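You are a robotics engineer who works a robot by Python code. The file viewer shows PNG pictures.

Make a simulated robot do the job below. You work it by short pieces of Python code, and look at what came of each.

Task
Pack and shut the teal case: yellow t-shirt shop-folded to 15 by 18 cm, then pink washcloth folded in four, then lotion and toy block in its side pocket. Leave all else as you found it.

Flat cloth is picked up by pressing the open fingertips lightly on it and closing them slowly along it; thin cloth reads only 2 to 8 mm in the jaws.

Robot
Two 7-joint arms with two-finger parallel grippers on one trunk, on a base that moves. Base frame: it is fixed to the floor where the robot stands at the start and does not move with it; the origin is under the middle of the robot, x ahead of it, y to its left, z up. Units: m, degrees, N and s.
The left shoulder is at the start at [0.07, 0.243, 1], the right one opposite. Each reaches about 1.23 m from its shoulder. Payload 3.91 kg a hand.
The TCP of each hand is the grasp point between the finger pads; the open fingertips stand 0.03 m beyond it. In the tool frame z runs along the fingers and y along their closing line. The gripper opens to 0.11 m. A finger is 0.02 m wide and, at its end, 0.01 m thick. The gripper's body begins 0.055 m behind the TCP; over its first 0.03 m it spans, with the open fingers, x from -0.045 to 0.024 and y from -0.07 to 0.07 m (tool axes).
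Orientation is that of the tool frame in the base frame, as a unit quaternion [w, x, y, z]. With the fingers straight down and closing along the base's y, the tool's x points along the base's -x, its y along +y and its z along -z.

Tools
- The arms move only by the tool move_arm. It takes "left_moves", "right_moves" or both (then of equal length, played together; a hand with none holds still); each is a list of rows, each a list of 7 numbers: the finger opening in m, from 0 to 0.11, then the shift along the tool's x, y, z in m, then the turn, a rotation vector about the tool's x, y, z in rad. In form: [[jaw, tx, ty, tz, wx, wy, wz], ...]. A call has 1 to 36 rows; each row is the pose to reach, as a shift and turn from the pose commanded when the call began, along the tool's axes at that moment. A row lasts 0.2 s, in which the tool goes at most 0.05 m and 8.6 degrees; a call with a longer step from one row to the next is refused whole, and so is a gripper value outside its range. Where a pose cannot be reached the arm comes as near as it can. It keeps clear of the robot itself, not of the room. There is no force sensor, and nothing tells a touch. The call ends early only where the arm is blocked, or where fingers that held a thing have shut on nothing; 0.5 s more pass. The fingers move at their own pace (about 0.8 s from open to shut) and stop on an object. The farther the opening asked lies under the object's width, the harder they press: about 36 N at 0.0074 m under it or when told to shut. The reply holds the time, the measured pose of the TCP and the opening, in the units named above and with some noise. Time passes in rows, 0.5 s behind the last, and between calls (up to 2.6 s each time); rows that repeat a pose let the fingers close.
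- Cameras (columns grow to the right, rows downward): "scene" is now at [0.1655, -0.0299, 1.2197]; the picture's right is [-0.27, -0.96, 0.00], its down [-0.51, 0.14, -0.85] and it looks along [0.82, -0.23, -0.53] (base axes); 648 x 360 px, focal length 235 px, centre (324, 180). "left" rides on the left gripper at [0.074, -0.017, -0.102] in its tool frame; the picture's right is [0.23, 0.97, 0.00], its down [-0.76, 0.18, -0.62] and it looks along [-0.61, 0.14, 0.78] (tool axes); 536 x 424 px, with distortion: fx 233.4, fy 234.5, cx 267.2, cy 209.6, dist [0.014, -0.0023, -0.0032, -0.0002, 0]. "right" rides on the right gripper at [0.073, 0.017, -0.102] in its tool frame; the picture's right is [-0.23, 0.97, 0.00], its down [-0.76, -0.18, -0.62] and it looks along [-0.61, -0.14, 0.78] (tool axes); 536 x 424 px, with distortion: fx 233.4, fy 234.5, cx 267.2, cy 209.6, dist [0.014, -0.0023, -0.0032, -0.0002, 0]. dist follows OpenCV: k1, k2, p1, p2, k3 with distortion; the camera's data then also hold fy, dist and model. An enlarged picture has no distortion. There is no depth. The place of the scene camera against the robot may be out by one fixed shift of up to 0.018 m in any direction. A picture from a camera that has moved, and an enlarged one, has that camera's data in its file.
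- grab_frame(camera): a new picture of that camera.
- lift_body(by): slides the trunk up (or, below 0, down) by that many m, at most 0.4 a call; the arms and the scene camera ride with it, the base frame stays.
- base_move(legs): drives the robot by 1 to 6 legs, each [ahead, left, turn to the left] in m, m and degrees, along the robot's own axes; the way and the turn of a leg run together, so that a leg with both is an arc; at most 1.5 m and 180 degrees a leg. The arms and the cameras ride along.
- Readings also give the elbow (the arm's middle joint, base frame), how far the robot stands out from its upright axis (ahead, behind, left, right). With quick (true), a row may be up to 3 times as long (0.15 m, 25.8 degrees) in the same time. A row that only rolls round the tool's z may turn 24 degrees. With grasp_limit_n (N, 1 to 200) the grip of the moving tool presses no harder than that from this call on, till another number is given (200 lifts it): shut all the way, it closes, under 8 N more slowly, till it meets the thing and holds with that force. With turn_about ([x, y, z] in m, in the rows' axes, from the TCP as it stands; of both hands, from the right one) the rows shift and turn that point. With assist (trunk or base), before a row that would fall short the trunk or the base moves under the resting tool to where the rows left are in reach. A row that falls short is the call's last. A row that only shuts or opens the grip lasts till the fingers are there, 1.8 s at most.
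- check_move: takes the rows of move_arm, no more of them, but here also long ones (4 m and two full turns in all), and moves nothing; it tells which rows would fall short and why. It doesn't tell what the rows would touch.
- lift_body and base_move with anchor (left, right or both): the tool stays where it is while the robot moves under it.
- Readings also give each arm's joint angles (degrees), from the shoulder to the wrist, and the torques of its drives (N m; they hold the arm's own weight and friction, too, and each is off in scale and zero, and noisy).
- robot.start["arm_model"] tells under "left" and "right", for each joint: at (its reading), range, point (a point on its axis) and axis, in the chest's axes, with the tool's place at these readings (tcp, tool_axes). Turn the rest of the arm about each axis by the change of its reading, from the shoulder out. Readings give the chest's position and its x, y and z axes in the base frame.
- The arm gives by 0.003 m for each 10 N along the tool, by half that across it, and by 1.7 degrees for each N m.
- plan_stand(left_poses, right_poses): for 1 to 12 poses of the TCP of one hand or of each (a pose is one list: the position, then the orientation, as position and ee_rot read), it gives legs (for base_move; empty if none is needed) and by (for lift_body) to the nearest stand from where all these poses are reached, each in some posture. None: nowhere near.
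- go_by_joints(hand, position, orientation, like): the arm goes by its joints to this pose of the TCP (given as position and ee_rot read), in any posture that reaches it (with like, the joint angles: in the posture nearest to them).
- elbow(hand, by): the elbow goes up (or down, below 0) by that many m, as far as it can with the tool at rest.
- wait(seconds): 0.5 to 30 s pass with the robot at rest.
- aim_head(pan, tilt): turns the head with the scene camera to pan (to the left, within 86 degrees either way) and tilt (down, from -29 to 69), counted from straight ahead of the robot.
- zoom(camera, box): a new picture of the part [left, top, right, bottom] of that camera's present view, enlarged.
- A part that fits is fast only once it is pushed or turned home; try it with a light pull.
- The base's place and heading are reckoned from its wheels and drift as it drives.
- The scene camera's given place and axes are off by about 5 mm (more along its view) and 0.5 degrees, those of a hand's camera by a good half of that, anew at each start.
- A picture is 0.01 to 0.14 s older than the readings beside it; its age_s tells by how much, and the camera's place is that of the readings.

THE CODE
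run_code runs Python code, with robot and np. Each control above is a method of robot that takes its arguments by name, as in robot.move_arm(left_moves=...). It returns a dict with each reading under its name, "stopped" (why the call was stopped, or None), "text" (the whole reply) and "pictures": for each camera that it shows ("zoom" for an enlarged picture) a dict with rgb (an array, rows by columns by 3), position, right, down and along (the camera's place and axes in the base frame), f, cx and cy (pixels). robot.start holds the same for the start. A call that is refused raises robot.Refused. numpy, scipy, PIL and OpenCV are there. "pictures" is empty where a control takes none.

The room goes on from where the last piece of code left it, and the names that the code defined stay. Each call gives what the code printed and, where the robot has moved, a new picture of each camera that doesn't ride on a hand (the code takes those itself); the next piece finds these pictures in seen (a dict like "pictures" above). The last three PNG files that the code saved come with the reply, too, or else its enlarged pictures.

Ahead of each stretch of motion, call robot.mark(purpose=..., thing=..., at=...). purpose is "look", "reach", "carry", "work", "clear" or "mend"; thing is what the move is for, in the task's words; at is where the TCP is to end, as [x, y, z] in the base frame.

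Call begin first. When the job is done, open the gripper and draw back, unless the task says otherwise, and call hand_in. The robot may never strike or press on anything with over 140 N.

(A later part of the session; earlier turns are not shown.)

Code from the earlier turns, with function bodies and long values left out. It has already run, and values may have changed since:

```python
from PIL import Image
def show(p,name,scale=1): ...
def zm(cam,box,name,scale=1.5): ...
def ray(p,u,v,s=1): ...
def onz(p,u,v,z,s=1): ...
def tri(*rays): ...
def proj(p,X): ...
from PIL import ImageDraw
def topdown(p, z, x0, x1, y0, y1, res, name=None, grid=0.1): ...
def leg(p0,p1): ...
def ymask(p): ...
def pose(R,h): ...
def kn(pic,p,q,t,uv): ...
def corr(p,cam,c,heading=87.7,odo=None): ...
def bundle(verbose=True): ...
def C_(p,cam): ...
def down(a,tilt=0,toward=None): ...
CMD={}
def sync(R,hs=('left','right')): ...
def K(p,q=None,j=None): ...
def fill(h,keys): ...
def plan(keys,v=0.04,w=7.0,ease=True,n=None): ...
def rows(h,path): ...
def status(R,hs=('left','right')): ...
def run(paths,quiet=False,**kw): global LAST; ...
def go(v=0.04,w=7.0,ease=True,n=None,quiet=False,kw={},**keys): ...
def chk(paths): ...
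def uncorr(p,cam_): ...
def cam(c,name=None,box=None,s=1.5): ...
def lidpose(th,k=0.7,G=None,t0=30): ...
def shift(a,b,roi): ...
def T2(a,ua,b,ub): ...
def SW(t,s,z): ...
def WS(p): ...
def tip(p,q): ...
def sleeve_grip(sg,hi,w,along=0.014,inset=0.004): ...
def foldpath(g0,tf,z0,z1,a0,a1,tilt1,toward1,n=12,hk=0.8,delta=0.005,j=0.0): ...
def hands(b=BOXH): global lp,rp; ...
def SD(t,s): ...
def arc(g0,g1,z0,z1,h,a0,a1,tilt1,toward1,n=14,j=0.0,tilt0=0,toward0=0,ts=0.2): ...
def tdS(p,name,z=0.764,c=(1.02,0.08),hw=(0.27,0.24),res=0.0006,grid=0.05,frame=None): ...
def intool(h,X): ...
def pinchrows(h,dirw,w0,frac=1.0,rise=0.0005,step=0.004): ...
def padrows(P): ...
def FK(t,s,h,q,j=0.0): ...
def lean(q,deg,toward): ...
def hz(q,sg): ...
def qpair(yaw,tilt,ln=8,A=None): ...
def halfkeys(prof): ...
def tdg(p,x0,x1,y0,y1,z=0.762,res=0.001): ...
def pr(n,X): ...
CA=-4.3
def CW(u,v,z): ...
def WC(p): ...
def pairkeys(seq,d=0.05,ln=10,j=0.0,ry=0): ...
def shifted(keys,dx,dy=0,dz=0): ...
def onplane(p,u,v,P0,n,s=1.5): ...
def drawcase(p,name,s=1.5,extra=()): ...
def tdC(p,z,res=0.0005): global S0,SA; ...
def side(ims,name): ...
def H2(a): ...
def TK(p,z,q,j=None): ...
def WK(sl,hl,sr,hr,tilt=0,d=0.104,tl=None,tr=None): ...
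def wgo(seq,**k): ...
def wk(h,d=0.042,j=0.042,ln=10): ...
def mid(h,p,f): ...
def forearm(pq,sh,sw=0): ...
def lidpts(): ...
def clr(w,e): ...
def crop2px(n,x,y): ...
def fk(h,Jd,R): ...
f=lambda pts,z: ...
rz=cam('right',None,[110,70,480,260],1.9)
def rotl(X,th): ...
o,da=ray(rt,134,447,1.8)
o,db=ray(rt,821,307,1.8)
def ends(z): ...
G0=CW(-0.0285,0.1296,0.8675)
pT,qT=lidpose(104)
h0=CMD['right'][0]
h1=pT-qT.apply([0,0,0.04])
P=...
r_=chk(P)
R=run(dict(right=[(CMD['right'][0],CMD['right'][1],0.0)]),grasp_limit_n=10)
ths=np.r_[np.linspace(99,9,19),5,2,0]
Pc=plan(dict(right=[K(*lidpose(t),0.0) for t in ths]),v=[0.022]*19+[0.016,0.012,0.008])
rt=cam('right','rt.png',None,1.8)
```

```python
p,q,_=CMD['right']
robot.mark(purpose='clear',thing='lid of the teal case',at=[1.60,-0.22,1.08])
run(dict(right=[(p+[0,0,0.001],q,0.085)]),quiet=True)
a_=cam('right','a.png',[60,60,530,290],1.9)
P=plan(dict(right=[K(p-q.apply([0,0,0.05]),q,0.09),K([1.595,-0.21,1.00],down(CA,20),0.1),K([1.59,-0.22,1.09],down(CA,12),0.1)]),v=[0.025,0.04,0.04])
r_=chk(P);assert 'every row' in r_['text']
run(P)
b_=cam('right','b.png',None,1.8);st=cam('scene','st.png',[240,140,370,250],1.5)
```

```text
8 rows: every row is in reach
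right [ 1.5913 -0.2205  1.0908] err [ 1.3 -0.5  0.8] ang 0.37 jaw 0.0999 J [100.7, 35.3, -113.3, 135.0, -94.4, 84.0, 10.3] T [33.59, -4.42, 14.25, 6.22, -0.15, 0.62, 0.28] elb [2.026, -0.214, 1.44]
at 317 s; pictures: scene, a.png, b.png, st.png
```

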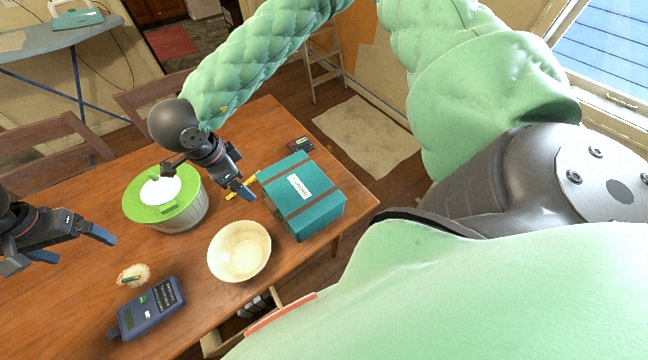

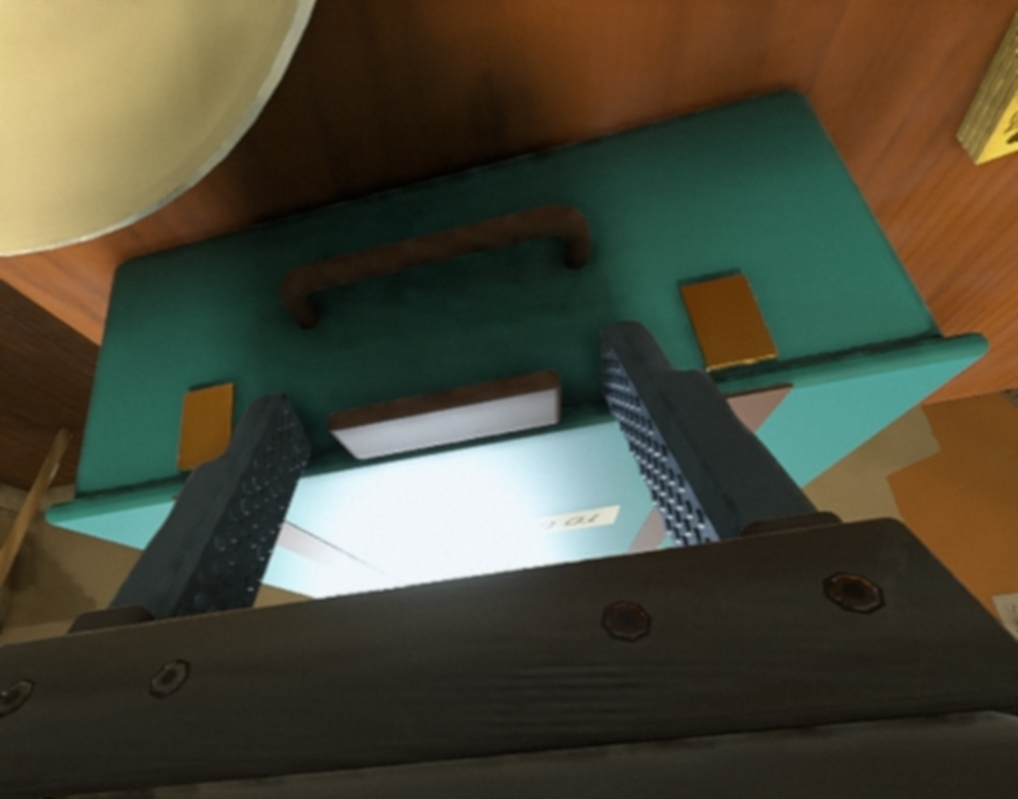

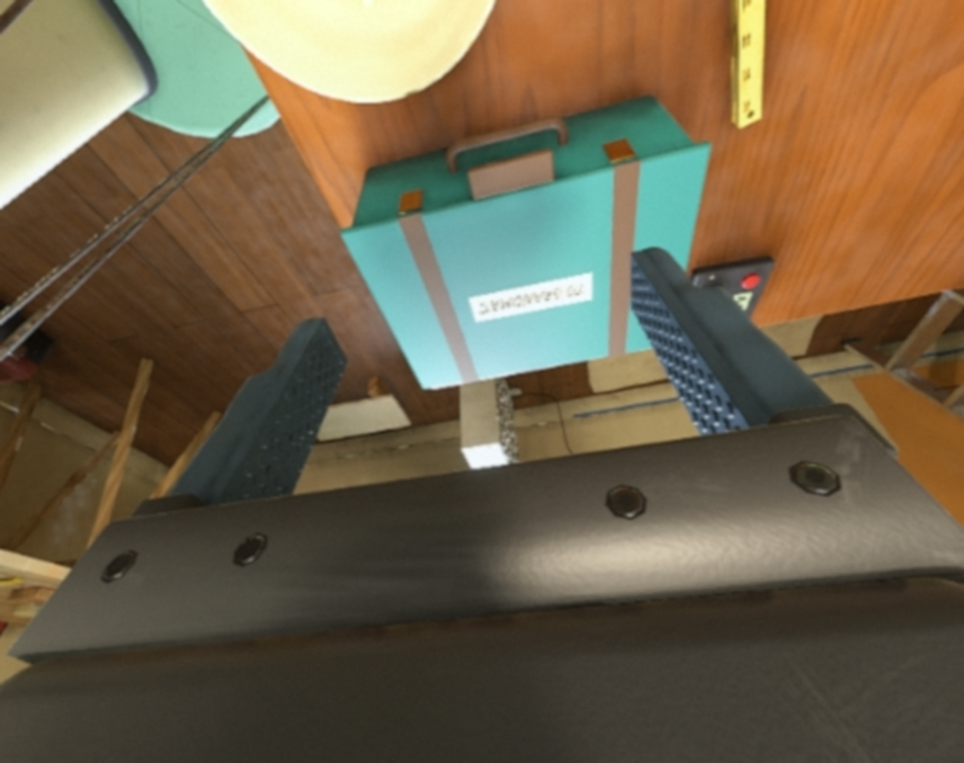

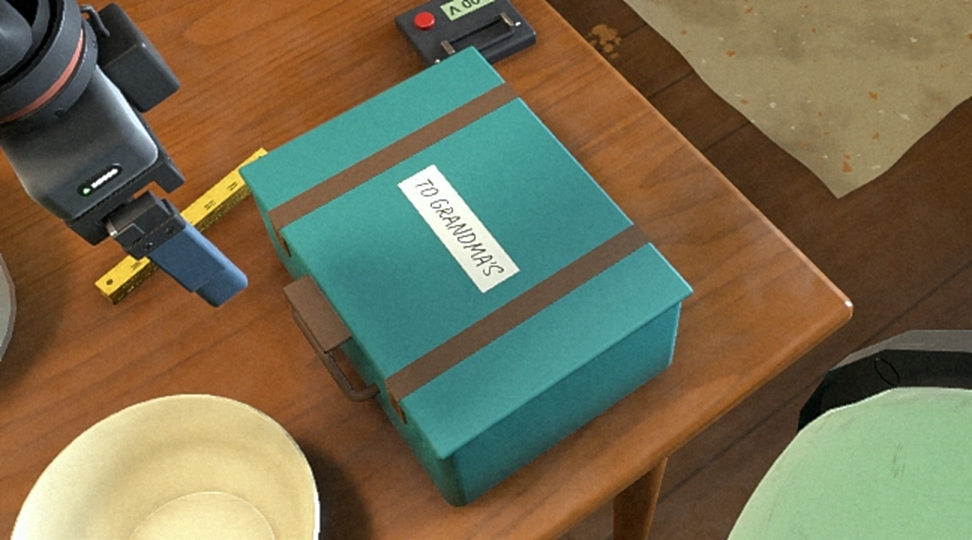

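```python
pts=dict(box=(0.74,-0.06,0.82),pbat=(0.92,-0.155,0.767),alarm=(0.91,-0.25,0.795),gbat=(1.193,-0.08,0.767),label=(1.23,-0.2,0.795),spin=(1.413,0.062,0.89),bowl=(1.50,-0.24,0.835),ruler=(1.645,-0.01,0.775),tester=(1.95,0.03,0.785),v9=(0.68,0.13,0.775),case=(1.772,-0.218,0.87))
def ov(p,name,s):
    I=Image.fromarray(p['rgb'].astype(np.uint8));I=I.resize((int(I.width*s),int(I.height*s)),Image.LANCZOS);d=ImageDraw.Draw(I)
    for n,X in pts.items():
        X=np.array(X)
        if (X-p['position'])@p['along']>0.05:
            u=(proj(p,X[None])[0]+.5)*s;d.ellipse([u[0]-4,u[1]-4,u[0]+4,u[1]+4],outline=(255,0,255),width=2);d.text((u[0]+6,u[1]),n,fill=(255,0,255))
    I.save(name)
ov(cam('scene'),'f1.png',2);ov(cam('left'),'f2.png',2)
```

```text
at 317 s; pictures: f1.png, f2.png
```

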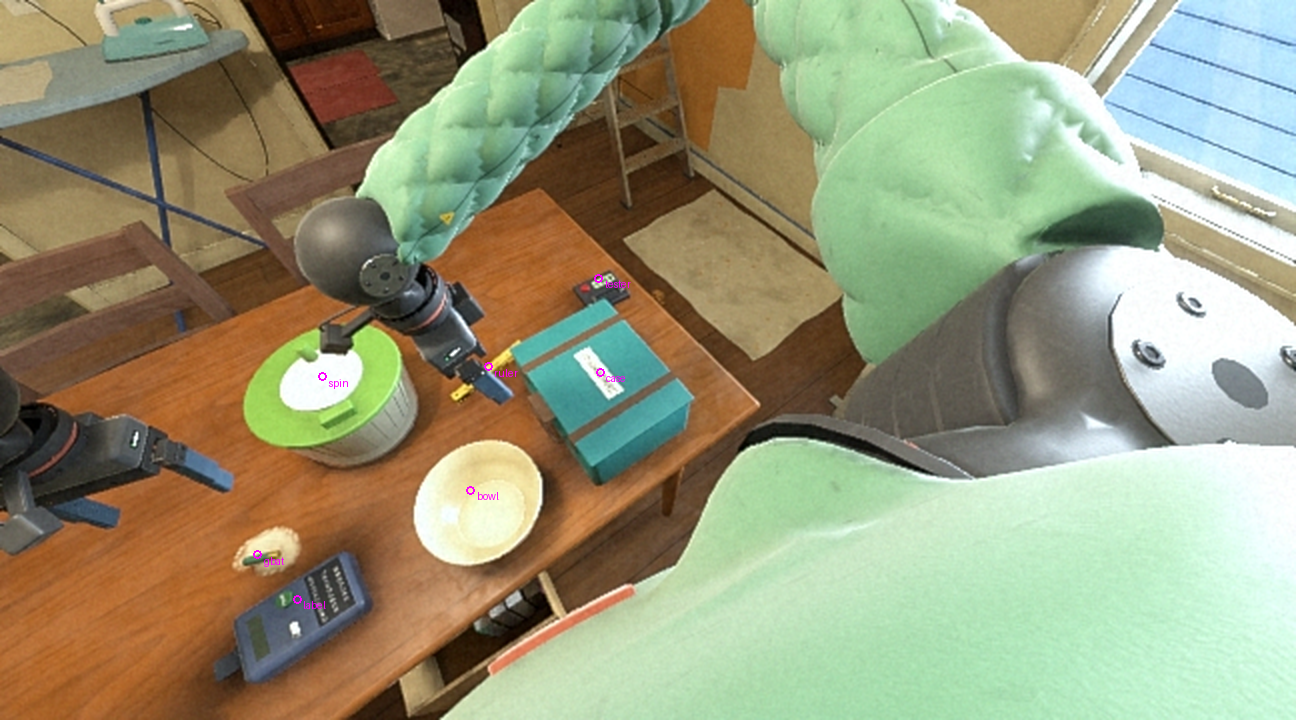

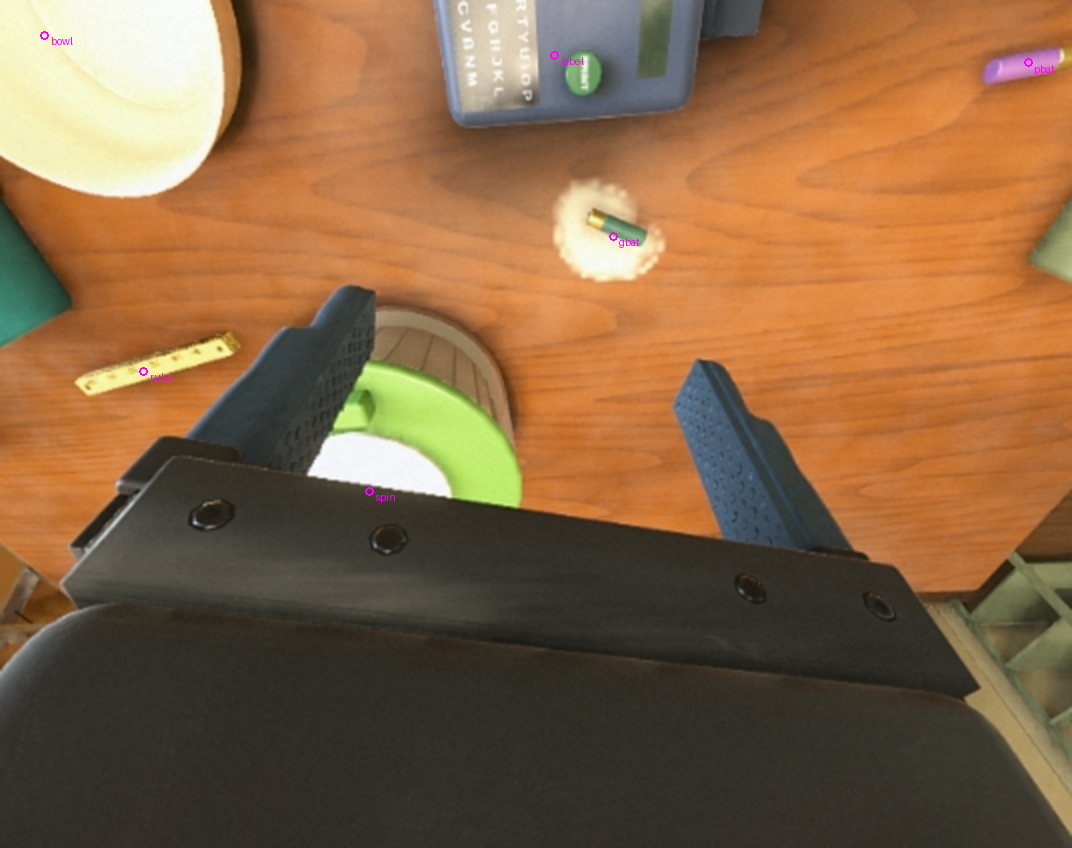

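Request:
hand_in()

```text
Handed in.
```

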